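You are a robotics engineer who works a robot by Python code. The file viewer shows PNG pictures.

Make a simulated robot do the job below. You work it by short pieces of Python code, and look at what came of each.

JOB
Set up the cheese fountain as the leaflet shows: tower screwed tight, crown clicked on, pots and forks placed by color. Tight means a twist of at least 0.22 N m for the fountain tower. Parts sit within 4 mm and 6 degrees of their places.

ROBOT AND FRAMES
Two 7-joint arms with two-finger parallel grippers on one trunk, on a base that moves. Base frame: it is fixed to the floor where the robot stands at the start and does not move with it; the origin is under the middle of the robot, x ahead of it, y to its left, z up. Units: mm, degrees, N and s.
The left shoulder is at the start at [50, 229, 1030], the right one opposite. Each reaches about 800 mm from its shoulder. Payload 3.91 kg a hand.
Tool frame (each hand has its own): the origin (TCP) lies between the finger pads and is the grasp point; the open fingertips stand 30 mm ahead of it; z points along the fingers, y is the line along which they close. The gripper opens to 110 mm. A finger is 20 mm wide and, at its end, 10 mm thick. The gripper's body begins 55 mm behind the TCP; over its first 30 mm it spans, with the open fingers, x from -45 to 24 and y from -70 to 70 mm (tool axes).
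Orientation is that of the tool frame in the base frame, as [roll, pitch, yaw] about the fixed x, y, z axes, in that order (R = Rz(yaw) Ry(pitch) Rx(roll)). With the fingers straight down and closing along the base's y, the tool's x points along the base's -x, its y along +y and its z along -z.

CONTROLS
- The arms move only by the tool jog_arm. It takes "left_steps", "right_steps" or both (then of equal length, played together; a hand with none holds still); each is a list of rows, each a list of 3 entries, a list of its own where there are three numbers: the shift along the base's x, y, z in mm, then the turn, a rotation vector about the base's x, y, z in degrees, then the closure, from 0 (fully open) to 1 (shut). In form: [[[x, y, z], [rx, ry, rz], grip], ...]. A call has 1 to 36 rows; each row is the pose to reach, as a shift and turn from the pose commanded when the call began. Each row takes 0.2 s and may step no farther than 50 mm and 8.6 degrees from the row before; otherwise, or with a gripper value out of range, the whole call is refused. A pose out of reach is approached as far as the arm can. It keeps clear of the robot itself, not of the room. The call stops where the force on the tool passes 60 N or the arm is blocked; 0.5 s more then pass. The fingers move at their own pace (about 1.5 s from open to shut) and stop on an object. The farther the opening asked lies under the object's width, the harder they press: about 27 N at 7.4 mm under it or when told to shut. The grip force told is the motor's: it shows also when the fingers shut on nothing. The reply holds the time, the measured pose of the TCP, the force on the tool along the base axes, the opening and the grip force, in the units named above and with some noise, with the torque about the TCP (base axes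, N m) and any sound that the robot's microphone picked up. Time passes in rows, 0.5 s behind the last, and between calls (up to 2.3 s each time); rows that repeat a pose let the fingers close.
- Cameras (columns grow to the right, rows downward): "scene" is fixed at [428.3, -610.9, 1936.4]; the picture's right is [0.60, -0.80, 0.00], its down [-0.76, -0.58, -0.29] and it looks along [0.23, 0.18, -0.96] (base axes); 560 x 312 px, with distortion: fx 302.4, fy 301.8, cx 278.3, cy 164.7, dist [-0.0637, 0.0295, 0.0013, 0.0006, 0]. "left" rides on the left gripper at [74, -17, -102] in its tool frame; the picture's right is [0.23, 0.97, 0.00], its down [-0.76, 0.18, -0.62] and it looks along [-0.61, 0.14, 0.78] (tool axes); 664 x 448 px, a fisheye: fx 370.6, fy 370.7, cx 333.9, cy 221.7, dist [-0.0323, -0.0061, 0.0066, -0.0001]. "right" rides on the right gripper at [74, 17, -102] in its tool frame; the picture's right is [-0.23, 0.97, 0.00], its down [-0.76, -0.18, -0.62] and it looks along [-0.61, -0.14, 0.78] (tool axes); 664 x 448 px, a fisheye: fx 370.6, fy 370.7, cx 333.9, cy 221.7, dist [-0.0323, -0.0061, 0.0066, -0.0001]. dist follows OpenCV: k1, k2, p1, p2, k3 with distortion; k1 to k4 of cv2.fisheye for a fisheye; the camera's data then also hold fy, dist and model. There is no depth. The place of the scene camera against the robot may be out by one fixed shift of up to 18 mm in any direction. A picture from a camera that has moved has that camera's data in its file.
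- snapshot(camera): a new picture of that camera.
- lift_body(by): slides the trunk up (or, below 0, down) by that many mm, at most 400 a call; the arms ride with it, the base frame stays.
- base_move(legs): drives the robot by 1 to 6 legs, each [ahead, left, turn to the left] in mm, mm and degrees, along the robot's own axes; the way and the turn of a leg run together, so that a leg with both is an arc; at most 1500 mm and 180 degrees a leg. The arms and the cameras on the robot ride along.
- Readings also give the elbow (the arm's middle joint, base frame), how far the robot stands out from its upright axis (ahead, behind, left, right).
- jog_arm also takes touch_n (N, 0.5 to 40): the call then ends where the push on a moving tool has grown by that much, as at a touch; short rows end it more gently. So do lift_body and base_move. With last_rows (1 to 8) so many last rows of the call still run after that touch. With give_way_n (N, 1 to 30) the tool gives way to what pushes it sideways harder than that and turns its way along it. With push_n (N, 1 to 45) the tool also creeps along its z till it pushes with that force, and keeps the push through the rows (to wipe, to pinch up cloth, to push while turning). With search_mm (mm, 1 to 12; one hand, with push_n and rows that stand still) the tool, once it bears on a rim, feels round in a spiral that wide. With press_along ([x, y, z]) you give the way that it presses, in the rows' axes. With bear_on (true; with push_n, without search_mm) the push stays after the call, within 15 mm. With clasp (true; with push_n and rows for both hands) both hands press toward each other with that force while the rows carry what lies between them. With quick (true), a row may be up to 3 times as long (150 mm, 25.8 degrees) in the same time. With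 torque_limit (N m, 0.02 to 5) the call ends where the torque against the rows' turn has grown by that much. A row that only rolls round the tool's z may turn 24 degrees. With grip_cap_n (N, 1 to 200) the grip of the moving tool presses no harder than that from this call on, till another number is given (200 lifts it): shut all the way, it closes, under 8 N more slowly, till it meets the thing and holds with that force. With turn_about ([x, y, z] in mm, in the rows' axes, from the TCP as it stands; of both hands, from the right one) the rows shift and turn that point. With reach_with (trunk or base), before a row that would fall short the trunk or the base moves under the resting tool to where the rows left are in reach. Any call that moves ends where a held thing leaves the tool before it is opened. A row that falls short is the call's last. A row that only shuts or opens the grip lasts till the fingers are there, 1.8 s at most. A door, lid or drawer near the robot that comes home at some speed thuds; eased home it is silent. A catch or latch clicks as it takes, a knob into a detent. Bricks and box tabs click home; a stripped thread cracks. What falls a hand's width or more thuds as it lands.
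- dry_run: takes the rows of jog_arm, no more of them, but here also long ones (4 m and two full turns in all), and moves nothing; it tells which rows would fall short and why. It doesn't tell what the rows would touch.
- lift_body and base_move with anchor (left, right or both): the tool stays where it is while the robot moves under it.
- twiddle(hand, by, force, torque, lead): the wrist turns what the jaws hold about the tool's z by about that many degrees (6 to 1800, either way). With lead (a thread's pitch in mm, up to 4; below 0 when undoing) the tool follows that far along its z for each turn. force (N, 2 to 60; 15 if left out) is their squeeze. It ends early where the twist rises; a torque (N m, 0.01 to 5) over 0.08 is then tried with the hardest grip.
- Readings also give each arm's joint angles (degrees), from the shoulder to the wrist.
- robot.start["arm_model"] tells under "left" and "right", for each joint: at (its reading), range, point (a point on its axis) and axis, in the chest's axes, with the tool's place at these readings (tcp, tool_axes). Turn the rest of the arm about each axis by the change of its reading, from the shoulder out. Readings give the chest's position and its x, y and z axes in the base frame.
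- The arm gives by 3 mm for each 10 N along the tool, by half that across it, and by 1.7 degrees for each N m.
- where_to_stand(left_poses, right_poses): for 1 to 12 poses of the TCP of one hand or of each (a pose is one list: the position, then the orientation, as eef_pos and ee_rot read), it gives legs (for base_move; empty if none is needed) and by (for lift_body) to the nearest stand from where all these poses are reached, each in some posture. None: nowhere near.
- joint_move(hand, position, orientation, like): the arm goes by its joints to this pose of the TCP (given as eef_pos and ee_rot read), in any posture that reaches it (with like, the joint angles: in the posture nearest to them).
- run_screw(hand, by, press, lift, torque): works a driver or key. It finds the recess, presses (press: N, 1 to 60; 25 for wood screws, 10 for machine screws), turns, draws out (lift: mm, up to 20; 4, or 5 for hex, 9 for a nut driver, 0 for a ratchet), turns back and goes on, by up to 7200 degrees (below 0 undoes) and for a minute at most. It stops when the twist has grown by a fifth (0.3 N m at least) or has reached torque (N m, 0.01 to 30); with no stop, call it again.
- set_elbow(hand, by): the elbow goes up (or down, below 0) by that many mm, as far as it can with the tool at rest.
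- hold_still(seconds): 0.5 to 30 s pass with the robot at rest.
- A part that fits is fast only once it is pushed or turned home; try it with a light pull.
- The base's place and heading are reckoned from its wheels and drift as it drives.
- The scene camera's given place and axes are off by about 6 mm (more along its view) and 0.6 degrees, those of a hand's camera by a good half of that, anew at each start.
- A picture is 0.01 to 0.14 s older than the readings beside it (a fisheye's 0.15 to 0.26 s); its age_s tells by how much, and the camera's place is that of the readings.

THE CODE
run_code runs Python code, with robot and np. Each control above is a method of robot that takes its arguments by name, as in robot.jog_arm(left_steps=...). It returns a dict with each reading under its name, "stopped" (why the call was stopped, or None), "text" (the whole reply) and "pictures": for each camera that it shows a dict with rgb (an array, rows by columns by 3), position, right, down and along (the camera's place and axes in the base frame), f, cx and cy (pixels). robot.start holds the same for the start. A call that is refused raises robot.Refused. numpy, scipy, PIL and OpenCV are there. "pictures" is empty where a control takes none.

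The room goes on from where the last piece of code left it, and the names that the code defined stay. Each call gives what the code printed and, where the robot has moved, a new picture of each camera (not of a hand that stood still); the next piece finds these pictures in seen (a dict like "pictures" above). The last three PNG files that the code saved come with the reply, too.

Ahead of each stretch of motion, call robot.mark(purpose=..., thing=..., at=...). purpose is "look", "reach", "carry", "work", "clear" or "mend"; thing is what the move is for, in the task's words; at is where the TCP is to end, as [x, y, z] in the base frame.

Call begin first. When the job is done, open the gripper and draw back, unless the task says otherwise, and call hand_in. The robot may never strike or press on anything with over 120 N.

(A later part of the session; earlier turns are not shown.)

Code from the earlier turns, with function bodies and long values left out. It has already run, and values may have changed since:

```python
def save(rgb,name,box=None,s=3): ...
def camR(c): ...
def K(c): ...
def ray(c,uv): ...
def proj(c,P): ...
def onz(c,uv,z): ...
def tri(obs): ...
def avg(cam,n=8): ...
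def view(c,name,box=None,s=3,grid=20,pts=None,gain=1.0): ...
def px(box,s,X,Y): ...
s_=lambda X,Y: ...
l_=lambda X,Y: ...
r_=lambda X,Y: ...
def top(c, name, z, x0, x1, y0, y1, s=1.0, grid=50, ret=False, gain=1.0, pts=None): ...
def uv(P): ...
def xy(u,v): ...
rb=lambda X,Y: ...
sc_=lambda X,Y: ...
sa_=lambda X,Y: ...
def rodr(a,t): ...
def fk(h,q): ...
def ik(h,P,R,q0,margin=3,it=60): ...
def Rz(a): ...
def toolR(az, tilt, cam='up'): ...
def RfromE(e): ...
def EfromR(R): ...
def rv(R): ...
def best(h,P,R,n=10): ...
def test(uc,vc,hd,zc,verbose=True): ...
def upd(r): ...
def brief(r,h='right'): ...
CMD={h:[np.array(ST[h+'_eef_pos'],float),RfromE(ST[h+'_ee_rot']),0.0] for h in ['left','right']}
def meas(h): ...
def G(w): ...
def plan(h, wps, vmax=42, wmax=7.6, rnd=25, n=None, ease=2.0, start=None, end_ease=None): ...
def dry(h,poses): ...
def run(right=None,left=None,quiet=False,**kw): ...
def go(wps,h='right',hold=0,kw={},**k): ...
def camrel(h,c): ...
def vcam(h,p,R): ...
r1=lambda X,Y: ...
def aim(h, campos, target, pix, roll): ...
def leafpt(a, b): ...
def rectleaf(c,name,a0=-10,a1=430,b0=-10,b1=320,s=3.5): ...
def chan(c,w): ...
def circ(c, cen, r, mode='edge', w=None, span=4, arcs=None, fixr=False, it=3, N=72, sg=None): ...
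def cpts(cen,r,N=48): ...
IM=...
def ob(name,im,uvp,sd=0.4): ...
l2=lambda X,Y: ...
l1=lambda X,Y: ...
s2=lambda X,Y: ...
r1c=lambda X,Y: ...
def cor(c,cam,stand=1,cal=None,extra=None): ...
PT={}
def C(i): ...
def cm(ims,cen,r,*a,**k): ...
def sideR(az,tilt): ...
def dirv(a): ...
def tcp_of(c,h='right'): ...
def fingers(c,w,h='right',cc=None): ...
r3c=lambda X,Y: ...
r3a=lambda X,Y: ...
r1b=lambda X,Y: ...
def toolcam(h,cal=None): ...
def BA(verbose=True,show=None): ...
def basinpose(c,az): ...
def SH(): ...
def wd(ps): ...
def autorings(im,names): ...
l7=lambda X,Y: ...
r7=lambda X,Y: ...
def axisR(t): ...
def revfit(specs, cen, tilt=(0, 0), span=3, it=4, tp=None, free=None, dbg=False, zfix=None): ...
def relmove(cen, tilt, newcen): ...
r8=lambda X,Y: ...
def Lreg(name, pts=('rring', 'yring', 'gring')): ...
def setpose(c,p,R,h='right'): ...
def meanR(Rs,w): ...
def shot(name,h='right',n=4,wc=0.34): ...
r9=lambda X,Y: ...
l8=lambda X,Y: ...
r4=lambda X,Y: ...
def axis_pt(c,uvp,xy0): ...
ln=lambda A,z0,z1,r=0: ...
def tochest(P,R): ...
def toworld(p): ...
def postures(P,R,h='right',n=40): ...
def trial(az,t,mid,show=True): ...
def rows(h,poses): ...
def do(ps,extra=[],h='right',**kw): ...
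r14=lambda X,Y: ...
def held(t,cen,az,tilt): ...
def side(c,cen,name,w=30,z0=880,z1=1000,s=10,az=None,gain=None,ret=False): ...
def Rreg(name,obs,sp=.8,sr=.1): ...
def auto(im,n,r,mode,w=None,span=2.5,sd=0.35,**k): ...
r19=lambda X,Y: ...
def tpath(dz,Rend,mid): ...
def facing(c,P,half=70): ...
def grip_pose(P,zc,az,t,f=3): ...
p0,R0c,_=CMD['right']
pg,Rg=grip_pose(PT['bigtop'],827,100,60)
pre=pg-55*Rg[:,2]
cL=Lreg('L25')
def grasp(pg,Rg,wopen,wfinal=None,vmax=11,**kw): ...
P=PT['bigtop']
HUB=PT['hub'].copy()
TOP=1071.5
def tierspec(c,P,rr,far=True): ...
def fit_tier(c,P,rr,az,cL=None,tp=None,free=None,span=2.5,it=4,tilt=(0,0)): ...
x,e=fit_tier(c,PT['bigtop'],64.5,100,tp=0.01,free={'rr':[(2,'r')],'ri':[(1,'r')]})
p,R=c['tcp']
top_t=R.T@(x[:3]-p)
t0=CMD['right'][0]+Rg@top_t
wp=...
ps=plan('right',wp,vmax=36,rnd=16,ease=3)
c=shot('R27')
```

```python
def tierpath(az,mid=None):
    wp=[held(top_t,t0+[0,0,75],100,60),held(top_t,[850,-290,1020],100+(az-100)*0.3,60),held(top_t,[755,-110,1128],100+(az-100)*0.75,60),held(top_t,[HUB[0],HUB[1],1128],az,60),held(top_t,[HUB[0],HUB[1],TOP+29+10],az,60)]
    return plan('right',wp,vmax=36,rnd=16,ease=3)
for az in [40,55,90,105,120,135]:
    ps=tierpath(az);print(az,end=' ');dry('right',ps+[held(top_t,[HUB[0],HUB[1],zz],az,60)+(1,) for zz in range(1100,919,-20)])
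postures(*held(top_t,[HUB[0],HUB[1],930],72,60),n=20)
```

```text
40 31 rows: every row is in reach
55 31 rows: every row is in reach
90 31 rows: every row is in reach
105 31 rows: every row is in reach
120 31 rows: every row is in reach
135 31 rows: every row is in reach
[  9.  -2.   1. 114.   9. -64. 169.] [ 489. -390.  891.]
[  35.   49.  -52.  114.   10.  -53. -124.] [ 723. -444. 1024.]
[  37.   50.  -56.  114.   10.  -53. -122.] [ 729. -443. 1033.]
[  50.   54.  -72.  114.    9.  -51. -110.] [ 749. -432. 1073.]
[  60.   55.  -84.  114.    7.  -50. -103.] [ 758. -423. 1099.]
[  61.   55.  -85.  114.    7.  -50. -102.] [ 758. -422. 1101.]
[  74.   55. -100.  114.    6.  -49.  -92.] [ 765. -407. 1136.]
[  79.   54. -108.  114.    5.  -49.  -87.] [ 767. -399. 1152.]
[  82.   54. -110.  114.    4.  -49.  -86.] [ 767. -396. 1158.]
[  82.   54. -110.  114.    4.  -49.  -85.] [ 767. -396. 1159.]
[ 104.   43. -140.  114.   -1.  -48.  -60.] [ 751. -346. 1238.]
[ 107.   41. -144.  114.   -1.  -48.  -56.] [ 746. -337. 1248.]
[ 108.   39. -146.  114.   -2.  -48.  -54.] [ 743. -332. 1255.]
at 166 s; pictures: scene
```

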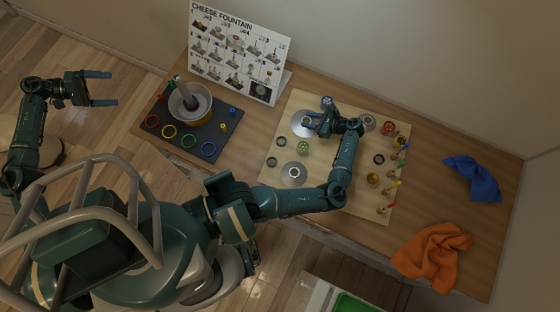

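```python
def postA(P,R,seed=None):
    Pc,Rc=tochest(P,R);out=[]
    for j3 in [-40,-60,-80,-100,-120]:
      for s in [(-140,60,50),(-40,60,-60),(40,-60,-120)]:
        q,e,pts=ik('right',Pc,Rc,np.array([70,50,j3,100,*s],float),margin=0)
        if e<1: out.append((q,toworld(pts[3])))
    out.sort(key=lambda a:(a[0][5]>0,a[1][2]));last=None
    for q,el in out:
        if last is None or np.abs(q-last).max()>14: print('   ',q.round(),el.round());last=q
for az in [40,55,135]:
    for zz in [1110,930]:
        print(az,zz);postA(*held(top_t,[HUB[0],HUB[1],zz],az,60))
```

```text
40 1110
    [  69.   35.  -61.  116.   18. -107. -106.] [ 726. -311. 1109.]
    [  82.   39.  -76.  116.   27. -102.  -96.] [ 741. -318. 1163.]
    [ 97.  40. -94. 116.  36. -96. -85.] [ 744. -323. 1225.]
    [  67.   34.  -59.  116. -164.  107.   72.] [ 723. -310. 1101.]
    [  80.   38.  -73.  116. -155.  103.   83.] [ 740. -317. 1155.]
    [  95.   40.  -91.  116. -145.   97.   94.] [ 744. -323. 1217.]
    [ 109.   38. -107.  116. -138.   90.  103.] [ 735. -325. 1273.]
    [ 122.   33. -123.  116. -132.   81.  111.] [ 712. -324. 1329.]
40 930
    [ 46.  35. -66. 109.  -4. -90. -98.] [ 699. -358. 1015.]
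    [ 61.  38. -84. 109.   4. -90. -85.] [ 724. -339. 1071.]
    [  75.   37. -102.  109.   12.  -88.  -73.] [ 733. -316. 1125.]
    [  93.   31. -123.  109.   22.  -84.  -58.] [ 722. -282. 1196.]
    [ 105.   21. -140.  109.   30.  -77.  -44.] [ 689. -249. 1255.]
    [  82.   36. -110.  109. -164.   87.  112.] [ 732. -305. 1150.]
    [  99.   27. -132.  109. -154.   80.  129.] [ 708. -266. 1227.]
55 1110
    [  66.   44.  -57.  121.   25.  -91. -115.] [ 746. -357. 1109.]
    [  81.   48.  -74.  121.   31.  -86. -105.] [ 760. -366. 1164.]
    [ 98.  49. -94. 121.  36. -79. -95.] [ 762. -371. 1223.]
    [  64.   43.  -55.  121. -156.   92.   63.] [ 743. -355. 1101.]
    [  78.   48.  -71.  121. -150.   87.   73.] [ 758. -364. 1154.]
    [  96.   49.  -92.  121. -145.   80.   84.] [ 762. -371. 1218.]
    [ 116.   46. -115.  121. -140.   72.   95.] [ 749. -372. 1285.]
55 930
    [  42.   43.  -63.  114.   -0.  -73. -106.] [ 717. -401. 1023.]
    [ 60.  47. -84. 114.   4. -73. -92.] [ 744. -381. 1082.]
    [  75.   46. -102.  114.    7.  -72.  -81.] [ 753. -360. 1131.]
    [ 106.   30. -143.  114.   15.  -66.  -49.] [ 717. -286. 1257.]
    [ 109.   26. -147.  114. -164.   65.  135.] [ 705. -275. 1272.]
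135 1110
    [ 65.  52. -46.  84. -64.  70. -50.] [ 760. -399. 1120.]
    [ 74.  56. -62.  84. -54.  64. -54.] [ 768. -410. 1152.]
    [ 84.  58. -76.  84. -46.  59. -58.] [ 771. -415. 1179.]
    [ 98.  58. -97.  84. -34.  54. -65.] [ 771. -418. 1216.]
    [ 112.   56. -118.   84.  -19.   50.  -75.] [ 765. -415. 1257.]
    [ 121.   52. -133.   84.   -7.   49.  -83.] [ 757. -408. 1287.]
135 930
    [ 48.  49. -52.  77. -61.  58. -72.] [ 741. -412. 1060.]
    [ 56.  52. -66.  77. -50.  53. -76.] [ 752. -411. 1088.]
    [ 66.  54. -82.  77. -39.  48. -82.] [ 761. -406. 1117.]
    [  78.   54. -101.   77.  -24.   45.  -91.] [ 765. -396. 1149.]
    [ 102.   43. -143.   77.   20.   44. -119.] [ 754. -348. 1228.]
at 166 s; pictures: none, as the robot has not moved
```

```python
AZF=130
ps=tierpath(AZF);print(wd(ps))
robot.mark(purpose='carry',thing='large tier',at=[float(a) for a in held(top_t,[HUB[0],HUB[1],932],AZF,60)[0]])
r=do(ps,[held(top_t,[HUB[0],HUB[1],zz],AZF,60)+(1,) for zz in range(1100,919,-20)]);c=shot('R27')
IM['L27']=('left',1,avg('left',8));cL=Lreg('L27');side(cL,HUB,'b.png',75,1020,1140,8)
view(c,'a.png',(200,60,500,300),5,pts=np.r_[proj(c,cpts([HUB[0],HUB[1],TOP],15)),proj(c,cpts([HUB[0],HUB[1],TOP],11))])
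```

```text
[547, 539, 528, 513, 495, 479, 464, 451, 441, 433, 428, 426, 427, 430, 435, 438, 444, 453, 460, 462, 463]
31 rows: every row is in reach
t 171.0 stop None pos [ 686.1   -3.3 1124.1] rot [-179.6  -60.   129.5] F [ 0.2 -0.1 -0.8] T [-0.01, -0.04, 0.01] w 38.5 g 26.4
  q [ 113.   58. -117.   89.  -24.   45.  -68.] elbow [ 769. -427. 1251.] chest [ 238.  -389.1 1193.2]
  > right joints allow a turn about the tool's z of: [260.0, -120.0]
  err [-0.6  0.2 -0.8] [-0.1  0.2 -0.2]
R27 tcp [ 686.8   -3.  1124.8] cam-cmd [0.7 1.2 0.6] eef-cmd [-0.6  0.2 -0.8] [-0.2  0.1 -0.1] [-0.1  0.2 -0.2]
right of picture = [-0.45, -0.89, 0.0]
at 171 s; pictures: scene, right, b.png, a.png
```

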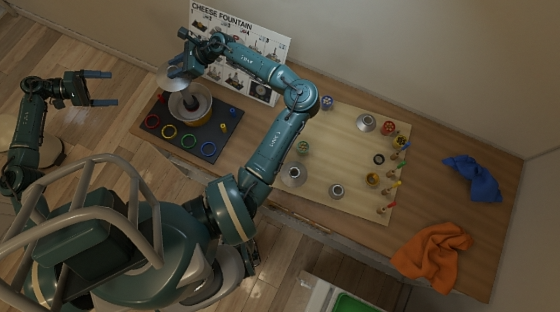

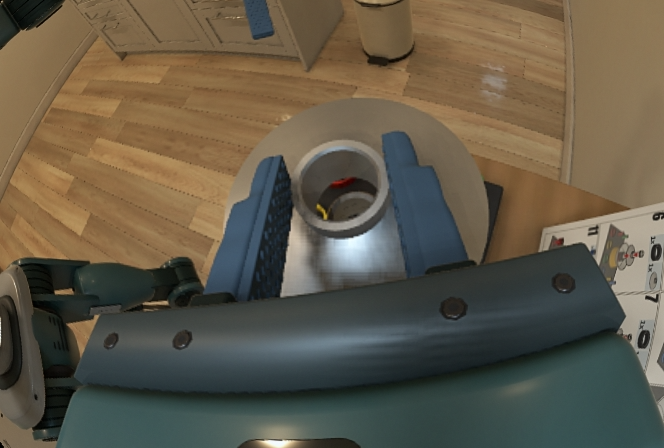

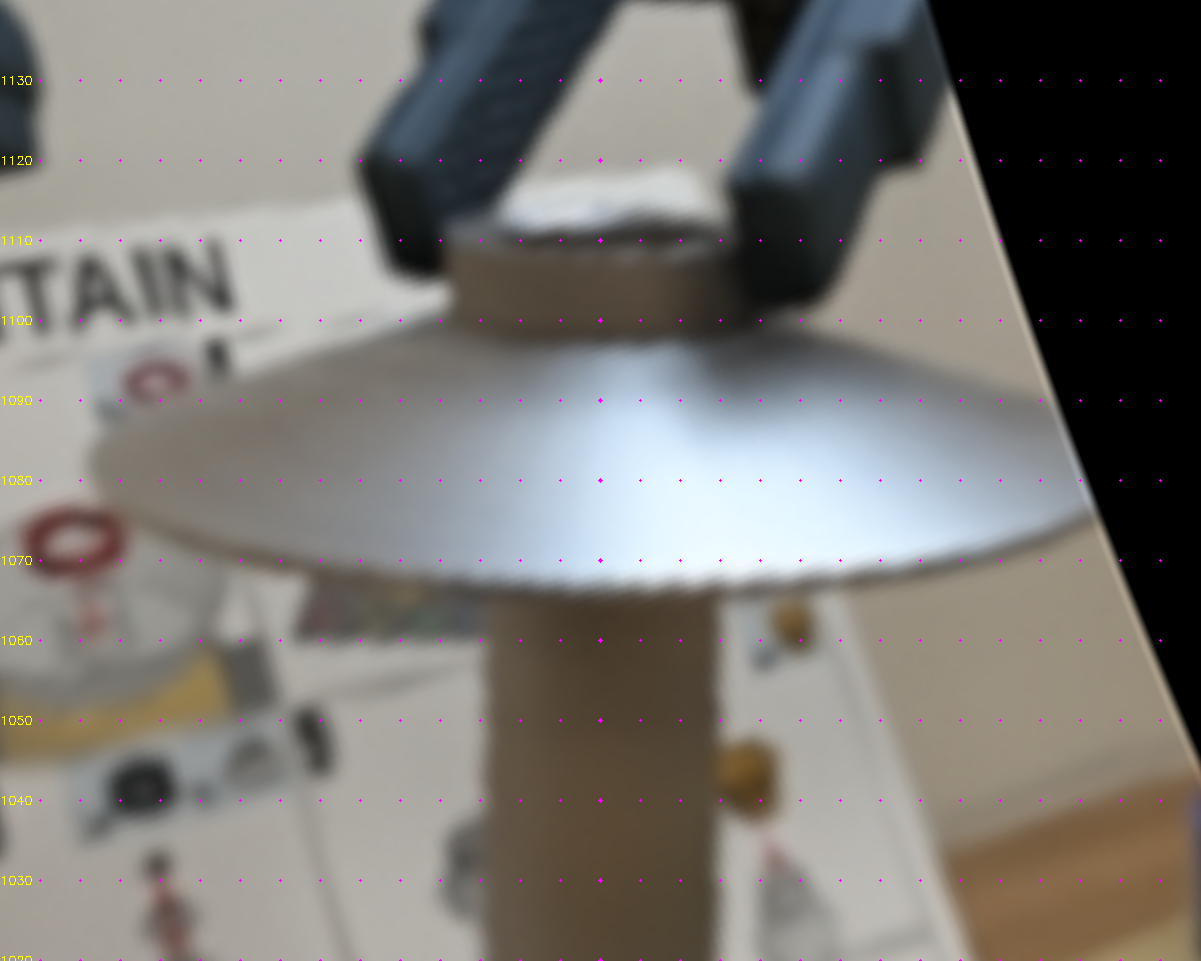

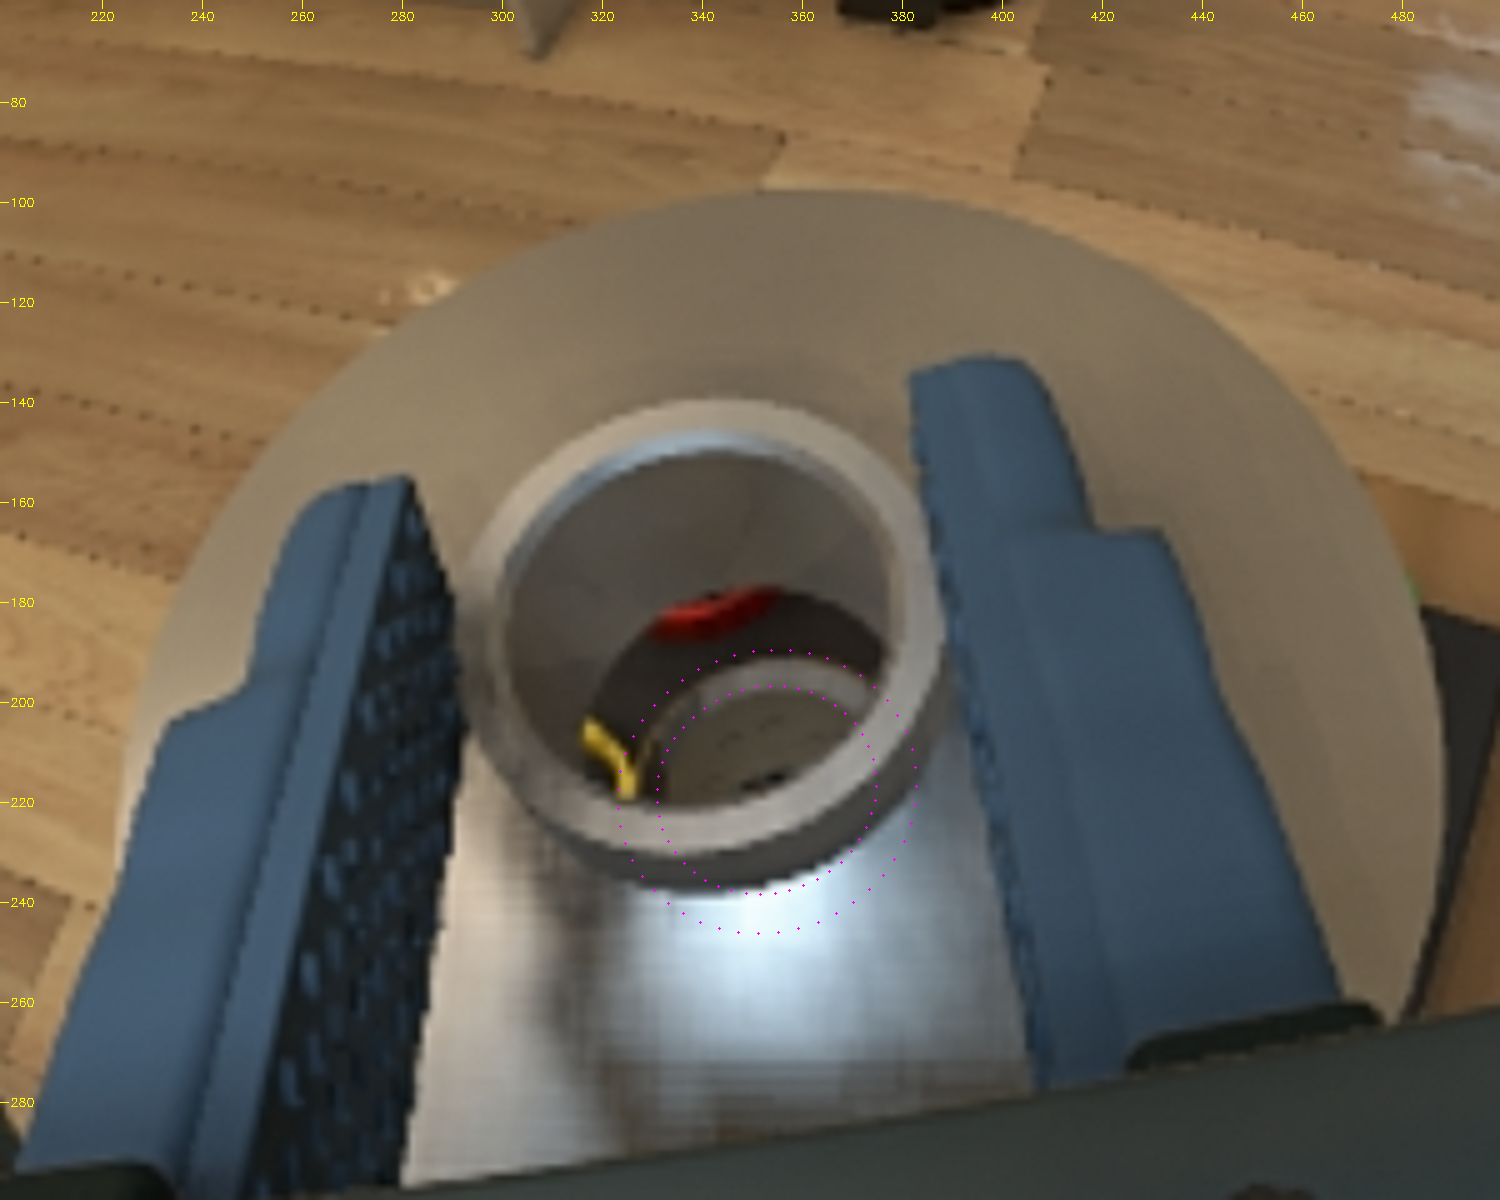

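```python
c=C('R27');P=c['tcp'][0]+c['tcp'][1]@top_t
x,e=fit_tier(c,P,64.3,AZF,tp=0.5)
xb,e2=revfit([(c,-29,16.3,'edge',None,[(AZF-50,AZF+75)])],x[:3],tp=0.01,zfix=0.01,span=1.5,free={'r':[(0,'r')]})
xt,e3=revfit([(c,-1,14.9,'edge',None,[(AZF-45,AZF+80)])],[HUB[0],HUB[1],TOP],tp=0.01,zfix=0.01,span=1.3)
dxy=np.r_[xt[:2]-x[:2],0];print('offset',dxy,'vs hub',HUB[:2]-x[:2])
dxy=(dxy+np.r_[HUB[:2]-x[:2],0])/2
p0,R0c,_=CMD['right']
if np.linalg.norm(dxy)<2.5:
    ps=plan('right',[(p0+dxy+[0,0,-6],R0c),(p0+dxy+[0,0,932-3-x[2]],R0c)],vmax=6,ease=1,rnd=1)
    r=do(ps,touch_n=5);c=shot('R28',wc=0);print('collar top',(c['tcp'][0]+c['tcp'][1]@top_t))
    IM['L28']=('left',1,avg('left',8));cL=Lreg('L28');side(cL,HUB,'b.png',90,840,1100,4)
```

```text
fit [ 675.5   11.  1110.2] tilt [-0.   0.2] {} res [(63, 0.25), (85, 0.94), (35, 0.16)]
fit [ 674.9   11.2 1110.2] tilt [-0.  0.] {'r': np.float64(-0.1)} res [(31, 0.19)]
fit [ 676.4   10.6 1071.5] tilt [-0.  0.] {} res [(30, 0.15)]
offset [ 0.9 -0.5  0. ] vs hub [-0.1 -0.6]
32 rows: every row is in reach
t 178.8 stop None pos [686.1  -4.5 947.5] rot [-180.   -60.3  129.7] F [1.8 2.3 1.5] T [0.1, 0.02, -0.03] w 38.7 g 26.3
  q [  85.   55. -111.   82.  -16.   36.  -93.] elbow [ 768. -403. 1170.] chest [ 238.  -389.3 1192.9]
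  > right joints allow a turn about the tool's z of: [290.0, -100.0]
  err [-1.1 -0.5  3.8] [ 0.2  0.2 -0.3]
R28 tcp [687.   -4.  947.1] cam-cmd [0.7 0.5 3. ] eef-cmd [-1.1 -0.5  3.8] [ 0.1  0.1 -0.2] [ 0.2  0.2 -0.3]
collar top [675.7  10.  932.7]
right of picture = [-0.45, -0.89, 0.0]
at 179 s; pictures: scene, right, b.png
```

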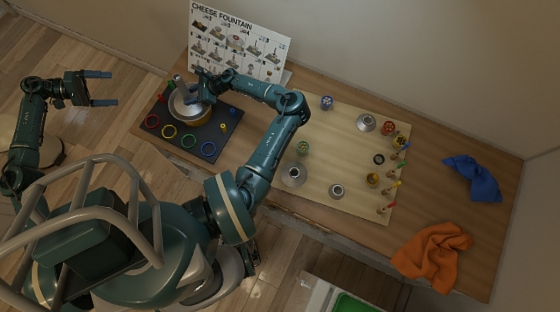

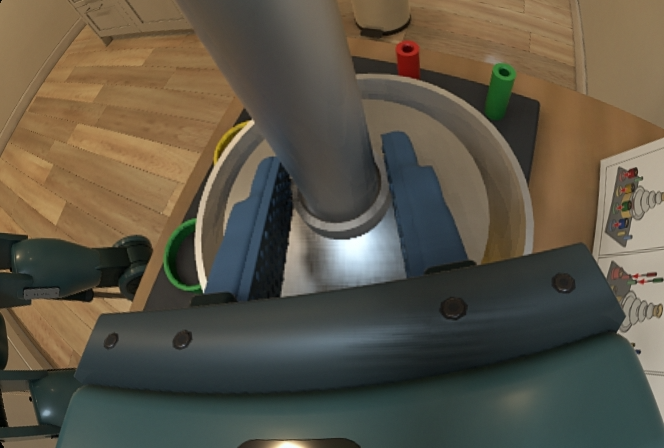

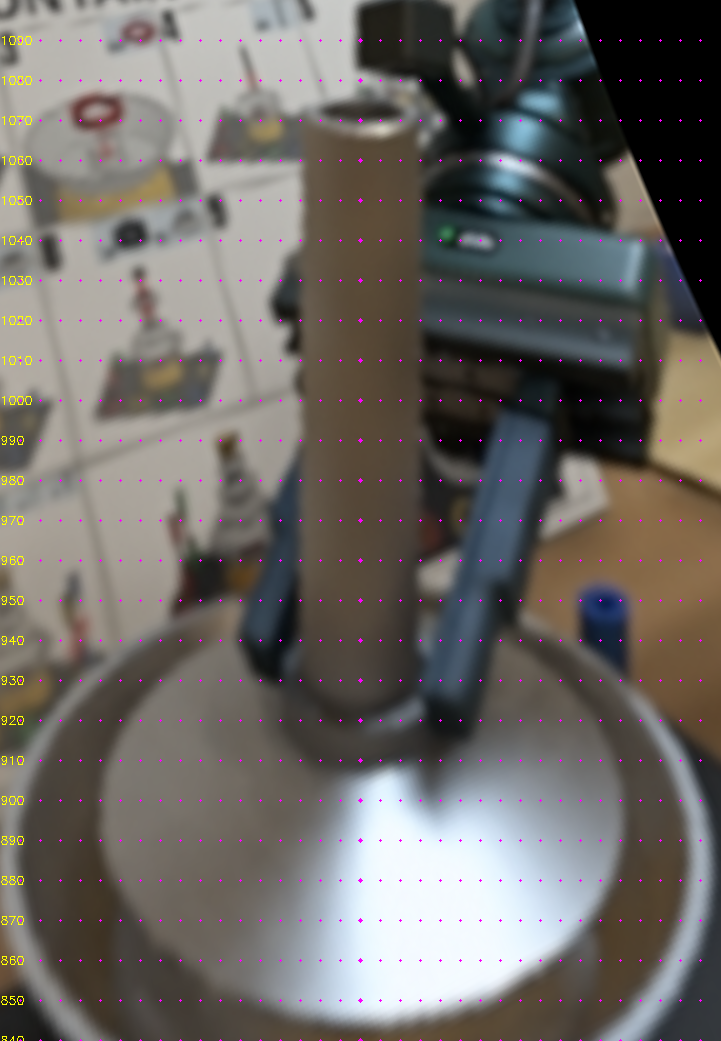

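```python
p0,R0c,_=CMD['right'];p0=CMD['right'][0];z=R0c[:,2]
def mkpath(pg,Rg,mids,back=55,w=62,ret=60):
    pre=pg-back*Rg[:,2]
    return plan('right',[(p0-ret*z,R0c,G(58))]+[m+(G(w),) for m in mids]+[(pre-25*Rg[:,2]+[0,0,12],Rg,G(w)),(pre,Rg,G(w))],start=(p0,R0c,G(56)),vmax=42,wmax=8,rnd=18,ease=2.5)
for az in [-55,-45]:
  pg,Rg=grip_pose(PT['sp3'],809.5,az,60)
  print(az,pg);postA(pg,Rg)
  for mids in [[([850,-260,1000],toolR(70,60)),([920,-520,950],toolR(-10,60))],[([870,-280,980],toolR(75,70)),([930,-520,930],toolR(0,68))]]:
    ps=mkpath(pg,Rg,mids);print(wd(ps));dry('right',ps+[(pg,Rg,0.5)])
```

```text
-55 [ 946.1 -685.3  833.1]
    [  59.   96. -123.   84.   35.  -64.  -30.] [ 726. -620. 1192.]
    [  39.   95. -106.   84.   37.  -63.  -28.] [ 731. -611. 1197.]
    [ 21.  95. -90.  84.  38. -62. -27.] [ 735. -605. 1200.]
    [  90.  101. -147.   84. -150.   68.  143.] [ 709. -643. 1176.]
    [  70.   97. -133.   84. -146.   65.  148.] [ 722. -626. 1189.]
    [  23.   95.  -92.   84. -142.   62.  153.] [ 735. -605. 1200.]
    [   6.   95.  -77.   84. -141.   61.  155.] [ 738. -599. 1202.]
[485, 480, 467, 444, 421, 401, 384, 369, 358, 348, 336, 325, 316, 309, 306, 305, 306, 311, 318, 328, 336, 346, 359, 374, 391, 412, 429, 435]
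29 rows: right hand would fall short: row 18, 19, 20, 21, 22, 23, 24, 25, 26, 27, 28, 29 (row 18: joint 2, 5 at its end (1 is at the shoulder); short by 18.0 mm and 6.0 degrees; another posture of the arm reaches the last pose; with reach_with the robot looks for a place from which the rows are in reach)
[485, 480, 469, 448, 430, 415, 404, 396, 391, 387, 376, 365, 356, 349, 345, 342, 342, 344, 349, 353, 354, 358, 364, 372, 383, 396, 413, 429, 435]
30 rows: every row is in reach
-45 [ 943.6 -687.4  833.1]
    [  59.  100. -127.   88.   23.  -60.  -27.] [ 717. -633. 1201.]
    [  38.   98. -110.   88.   25.  -59.  -23.] [ 726. -619. 1207.]
    [ 24.  97. -98.  88.  25. -58. -21.] [ 731. -611. 1210.]
    [  77.  103. -140.   88. -160.   62.  147.] [ 704. -651. 1190.]
    [  37.   98. -109.   88. -155.   58.  157.] [ 727. -618. 1207.]
    [  13.   97.  -89.   88. -154.   57.  160.] [ 734. -605. 1212.]
    [  -2.   98.  -76.   88. -153.   56.  162.] [ 738. -597. 1214.]
[485, 480, 468, 444, 422, 402, 385, 370, 358, 349, 337, 326, 317, 310, 306, 305, 306, 310, 316, 326, 334, 343, 355, 370, 389, 408, 415]
28 rows: every row is in reach
[485, 480, 468, 446, 428, 413, 402, 395, 390, 384, 373, 362, 354, 347, 343, 342, 343, 346, 351, 353, 354, 358, 365, 375, 390, 408, 415]
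28 rows: every row is in reach
at 179 s; pictures: scene
```

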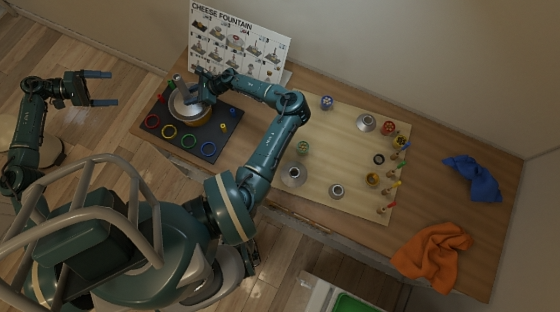

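```python
pg,Rg=grip_pose(PT['sp3'],809.5,-60,60)
ps=mkpath(pg,Rg,[([865,-285,980],toolR(75,70)),([925,-515,935],toolR(0,68))],w=58)
d=dry('right',ps+[(pg,Rg,0.5)])
if 'every row' in d['text']:
    robot.mark(purpose='clear',thing='large tier',at=[float(a) for a in p0-60*z])
    CMD['right'][0]=p0=p0+[0,0,0]
    run(right=[(p0,R0c,G(56))],quiet=True)
    robot.mark(purpose='reach',thing='spacer',at=[float(a) for a in pg])
    r=run(right=ps);c=shot('R29')
    P=PT['sp3'];view(c,'a.png',(200,60,560,280),4.5,pts=np.concatenate([proj(c,cpts(P+[0,0,h],r)) for h,r in[(0,20),(0,16.5),(-15,20)]]))
    IM['L29']=('left',1,avg('left',8));cL=Lreg('L29');side(cL,HUB,'b.png',90,830,1000,6)
```

```text
30 rows: every row is in reach
t 186.4 stop None pos [ 922.4 -643.4  860.2] rot [179.4 -60.  -59.6] F [ 0.6  0.1 -0.5] T [0.0, -0.02, -0.01] w 58.2 g 0.0
  q [ 131.  128. -147.   93.    6.  -92.  -67.] elbow [ 627. -684. 1062.] chest [ 237.7 -390.1 1191.8]
  > right joints allow a turn about the tool's z of: [260.0, -100.0]
  err [-1.2 -0.2 -0.4] [-0.2  0.3 -0.1]
R29 tcp [ 922.7 -643.4  859.8] cam-cmd [-1.5 -0.6 -1.9] eef-cmd [-1.2 -0.2 -0.4] [-0.1  0.3 -0. ] [-0.2  0.3 -0.1]
right of picture = [-0.45, -0.89, 0.0]
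at 186 s; pictures: scene, right, a.png, b.png
```

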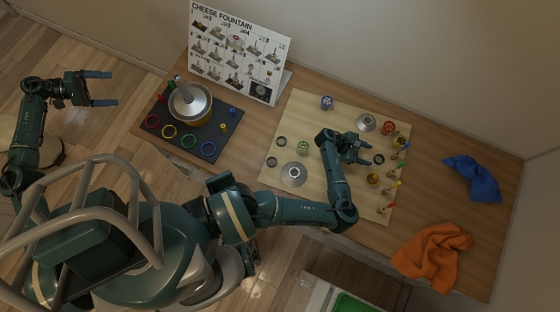

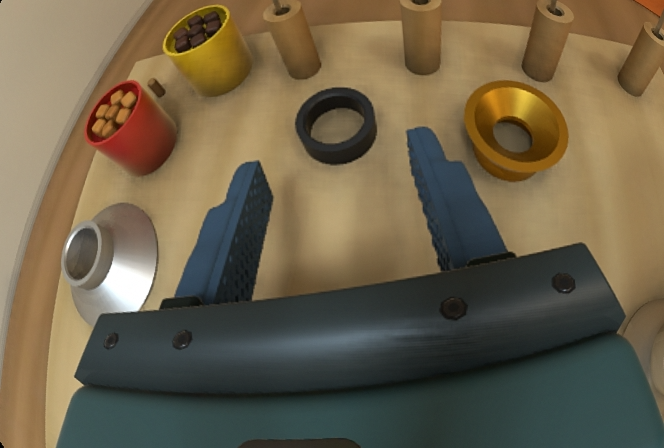

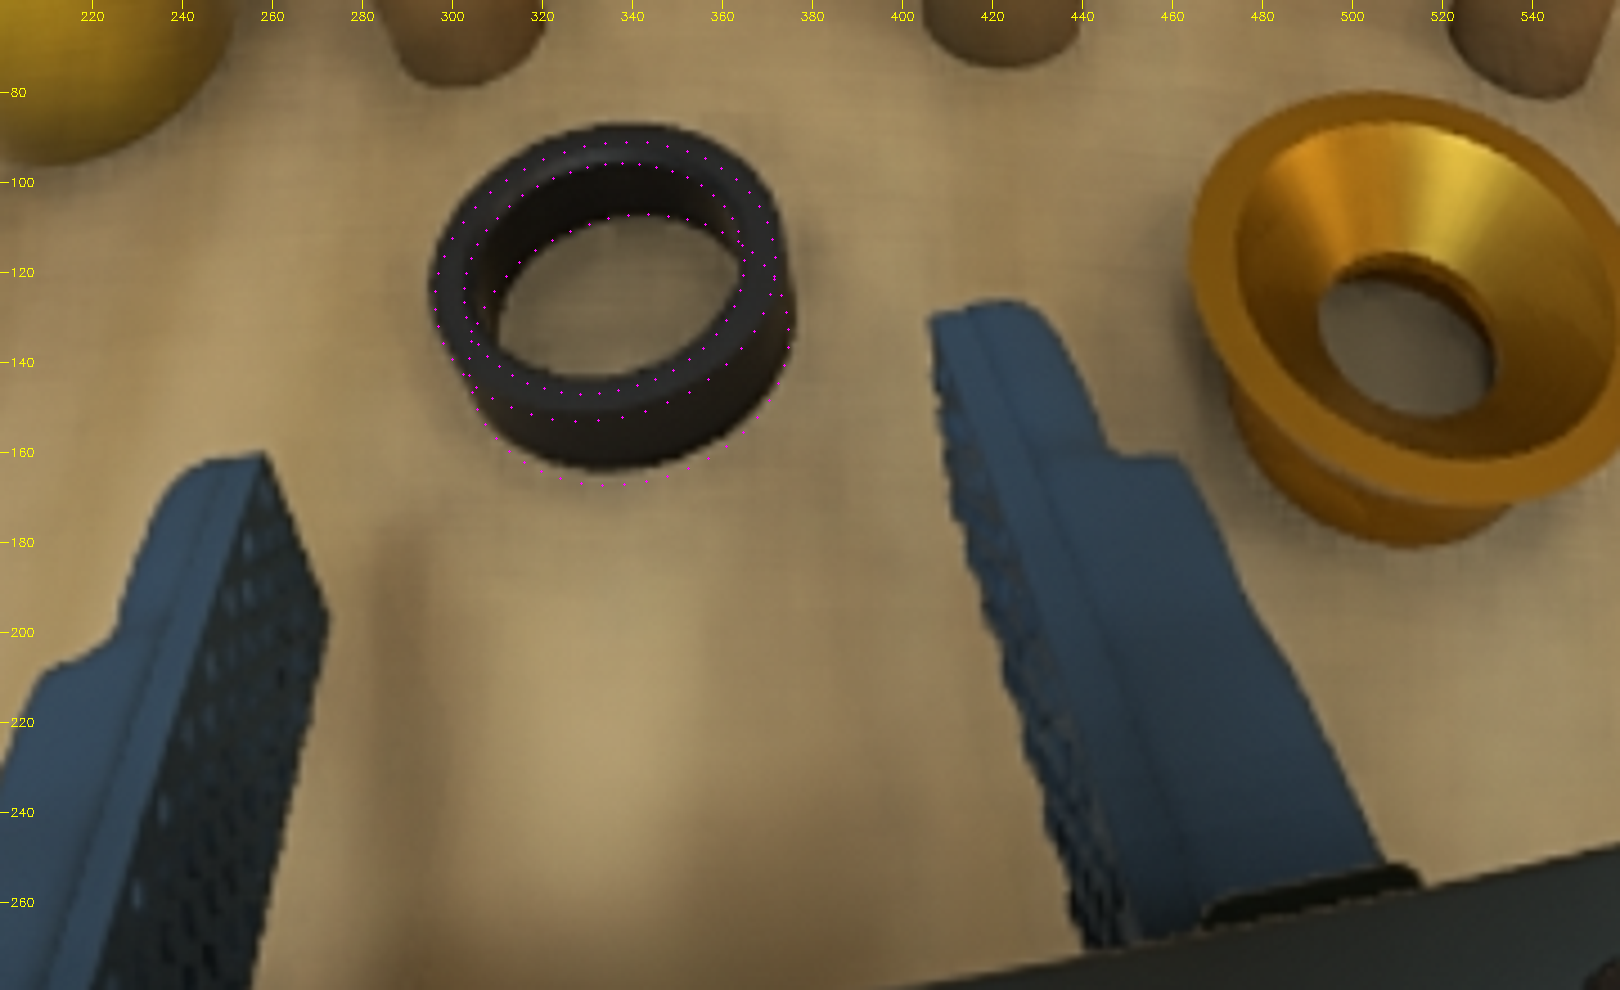

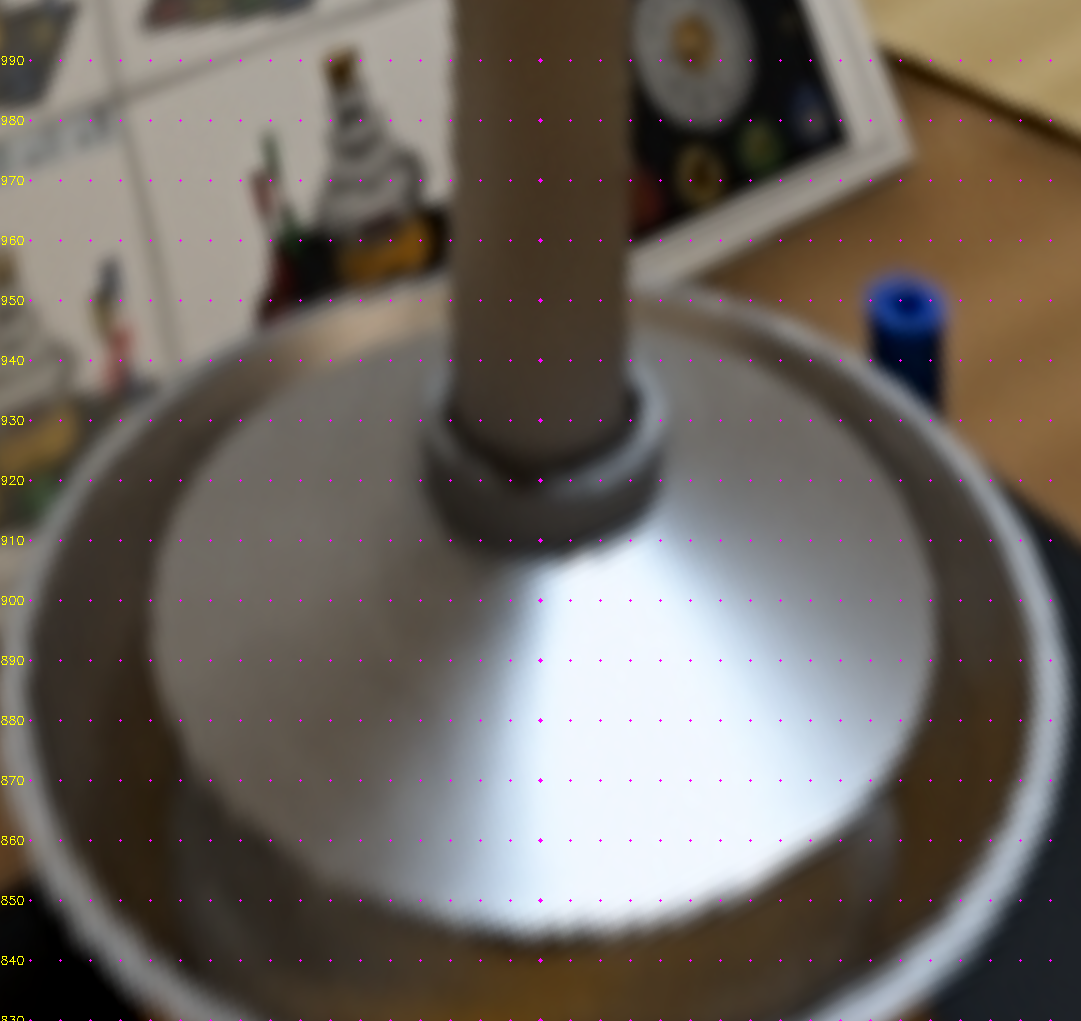

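```python
def fit_sp(c,P,az,**k):
    sp=[(c,0,20.4,'out',None,[(az-85,az+85)]),(c,-15,20.4,'out',None,[(az+115,az+245)]),(c,0,16.6,'in',None,[(az+125,az+235)]),(c,-15,16.6,'in',None,[(az-50,az+50)])]
    return revfit(sp,P,span=3,it=5,**k)
c=C('R29');x,e=fit_sp(c,PT['sp3'],-55,tp=0.01,zfix=0.01,free={'ro':[(0,'r'),(1,'r')],'ri':[(2,'r'),(3,'r')],'h':[(1,'h'),(3,'h')]})
SP=x[:3].copy()
P=PT['crown'];GOLD=[1,0,-1.5]
for i in ['R29','R10','R9']:
    cc=C(i);near,far=facing(cc,P,80)
    xc,e=revfit([(cc,0,27,'edge',None,far),(cc,0,22.5,'edge',None,far),(cc,-29,20,'edge',None,facing(cc,P,50)[0])],[P[0],P[1],836],span=3,tp=0.01,zfix=0.01,free={'ro':[(0,'r')],'ri':[(1,'r')],'rb':[(2,'r')]})
pg,Rg=grip_pose(SP,810,-60,60);pg+=[0.6,0.2,0.5]
r=grasp(pg,Rg,53);c=shot('R30')
view(c,'a.png',(230,90,450,280),5,pts=np.concatenate([proj(c,cpts(SP+[0,0,h],r)) for h,r in[(0,20.4),(0,16.6),(-15,20.4)]]))
```

```text
fit [ 957.3 -702.3  822.1] tilt [-0. -0.] {'ro': np.float64(0.78), 'ri': np.float64(-0.47), 'h': np.float64(2.09)} res [(43, 0.11), (33, 0.18), (28, 0.17), (25, 0.22)]
fit [ 866.9 -719.9  836. ] tilt [ 0. -0.] {'ro': np.float64(-0.72), 'ri': np.float64(-1.0), 'rb': np.float64(-3.19)} res [(40, 0.09), (40, 0.12), (25, 0.5)]
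fit [ 864.3 -719.9  836. ] tilt [-0.  0.] {'ro': np.float64(0.62), 'ri': np.float64(5.12), 'rb': np.float64(-5.05)} res [(39, 0.33), (39, 0.33), (25, 0.47)]
fit [ 865.6 -719.6  836. ] tilt [0. 0.] {'ro': np.float64(-0.58), 'ri': np.float64(3.92), 'rb': np.float64(-2.64)} res [(37, 0.1), (37, 0.1), (25, 0.39)]
12 rows: every row is in reach
t 189.4 stop None pos [ 949.1 -688.   834.1] rot [179.9 -60.  -60. ] F [-0.3 -0.2 -0.5] T [0.05, 0.03, 0.0] w 41.1 g 26.4
  q [ 137.  130. -147.   81.    2.  -82.  -72.] elbow [ 620. -674. 1041.] chest [ 237.4 -390.4 1192.4]
  > right joints allow a turn about the tool's z of: [260.0, -100.0]
  err [ 0.5 -2.   0. ] [-0.   0.  -0.1]
R30 tcp [ 948.7 -686.9  833.8] cam-cmd [-0.  -0.7 -0.8] eef-cmd [ 0.5 -2.   0. ] [ 0.1  0.1 -0. ] [-0.   0.  -0.1]
at 189 s; pictures: scene, right, a.png
```

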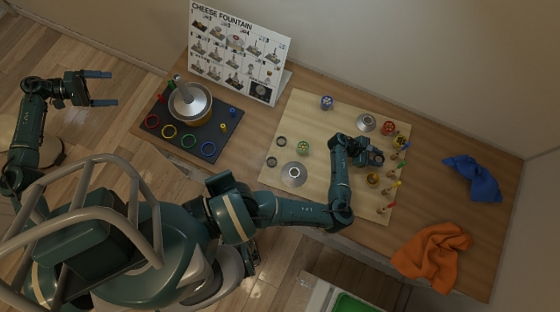

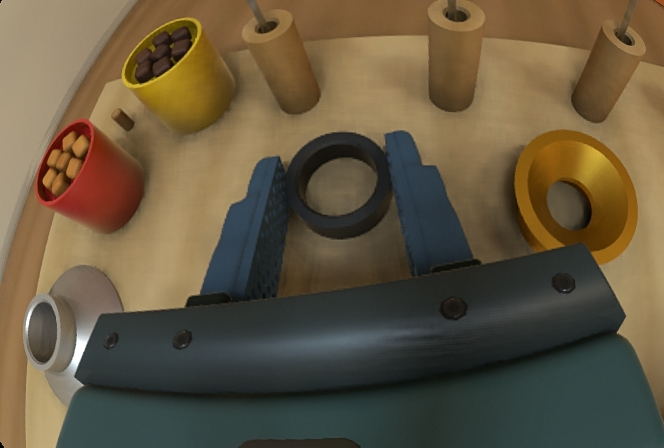

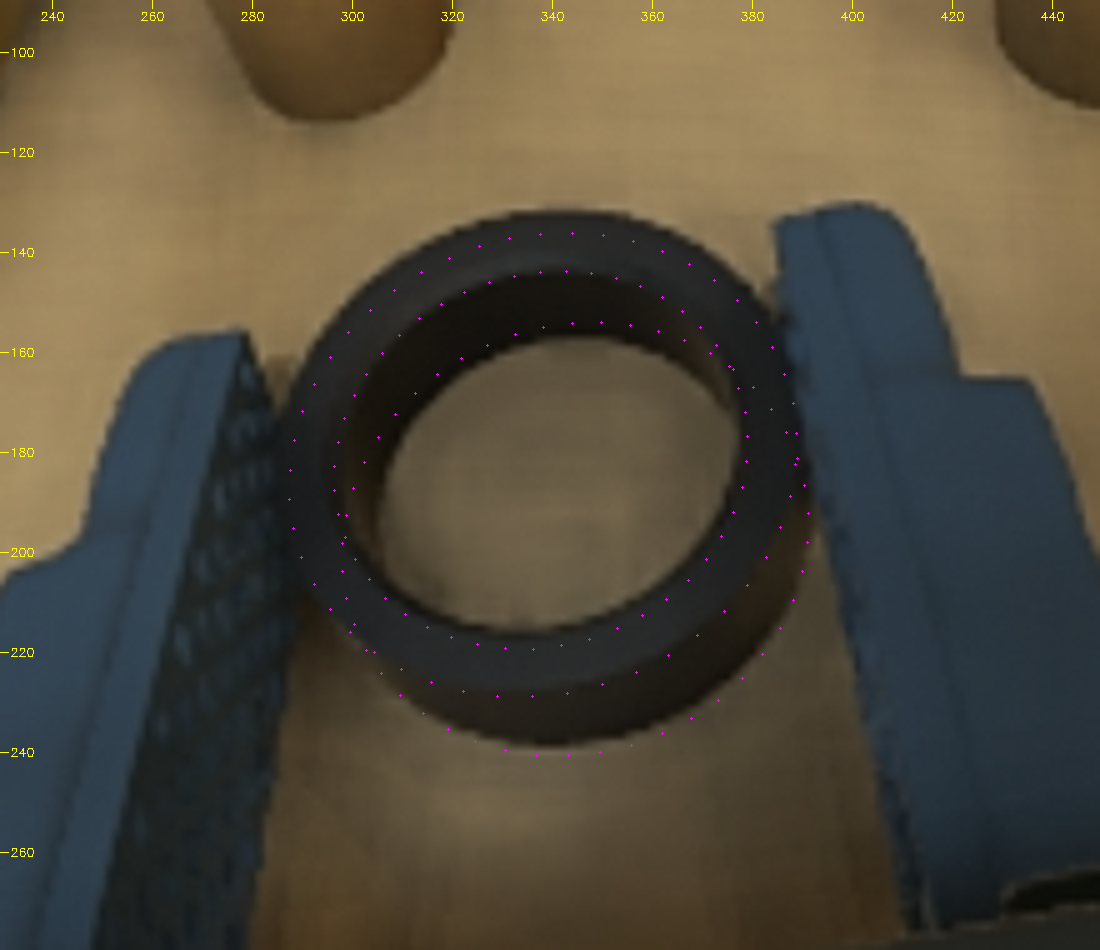

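```python
def fit_sp(c,P,az,**k):
    sp=[(c,-0.7,21.3,'out',None,[(az-65,az+65)]),(c,-13.5,21.3,'out',None,[(az+125,az+235)]),(c,-0.5,16.2,'in',None,[(az+125,az+235)]),(c,-13.5,16.2,'in',None,[(az-50,az+50)])]
    return revfit(sp,P,span=2.5,it=5,**k)
c=C('R30');x,e=fit_sp(c,SP,-55,tp=0.01)
p,R=c['tcp'];top_t=R.T@(x[:3]-p);print(top_t)
t0=CMD['right'][0]+Rg@top_t
AZF=58
wp=[held(top_t,t0+[-12,20,70],-60,60),held(top_t,[930,-560,960],-25,60),held(top_t,[900,-370,1030],20,60),held(top_t,[780,-120,1108],50,60),held(top_t,[HUB[0],HUB[1],1110],AZF,60),held(top_t,[HUB[0],HUB[1],TOP+14+8],AZF,60)]
ps=plan('right',wp,vmax=40,rnd=16,ease=3);print(wd(ps))
slide=lambda z0,z1,az,t=60:[held(top_t,[HUB[0],HUB[1],zz],az,t)+(1,) for zz in np.linspace(z0,z1,5)]
robot.mark(purpose='carry',thing='spacer',at=[float(a) for a in held(top_t,[HUB[0],HUB[1],946],AZF,60)[0]])
r=do(ps,slide(1070,940,AZF));c=shot('R31')
IM['L31']=('left',1,avg('left',8));cL=Lreg('L31');side(cL,HUB,'b.png',45,1040,1130,10)
view(c,'a.png',(230,90,450,280),5,pts=np.r_[proj(c,cpts([HUB[0],HUB[1],TOP],15)),proj(c,cpts([HUB[0],HUB[1],TOP],11))])
```

```text
fit [ 957.5 -702.9  823.9] tilt [0. 0.] {} res [(33, 0.15), (28, 0.25), (28, 0.25), (25, 0.25)]
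[ 0.6  0.4 20.8]
[485, 471, 450, 423, 395, 371, 348, 328, 311, 297, 285, 278, 273, 270, 261, 254, 252, 253, 258, 268, 279, 287, 298, 313, 326, 330, 331]
32 rows: every row is in reach
t 195.2 stop None pos [ 664.4   -5.3 1103. ] rot [179.9 -59.8  58.3] F [-0.1  0.5  0.3] T [0.02, -0.02, 0.01] w 41.1 g 26.7
  q [ 105.   50. -106.  122.   34.  -71.  -90.] elbow [ 757. -380. 1243.] chest [ 236.5 -390.2 1194.8]
  > right joints allow a turn about the tool's z of: [360.0, -110.0]
  err [-1.  -0.5 -0.4] [-0.2  0.1  0.2]
R31 tcp [ 664.8   -5.1 1102.7] cam-cmd [-1.  -0.4 -1.8] eef-cmd [-1.  -0.5 -0.4] [-0.1  0.1  0.2] [-0.2  0.1  0.2]
right of picture = [-0.45, -0.89, 0.0]
at 195 s; pictures: scene, right, b.png, a.png
```

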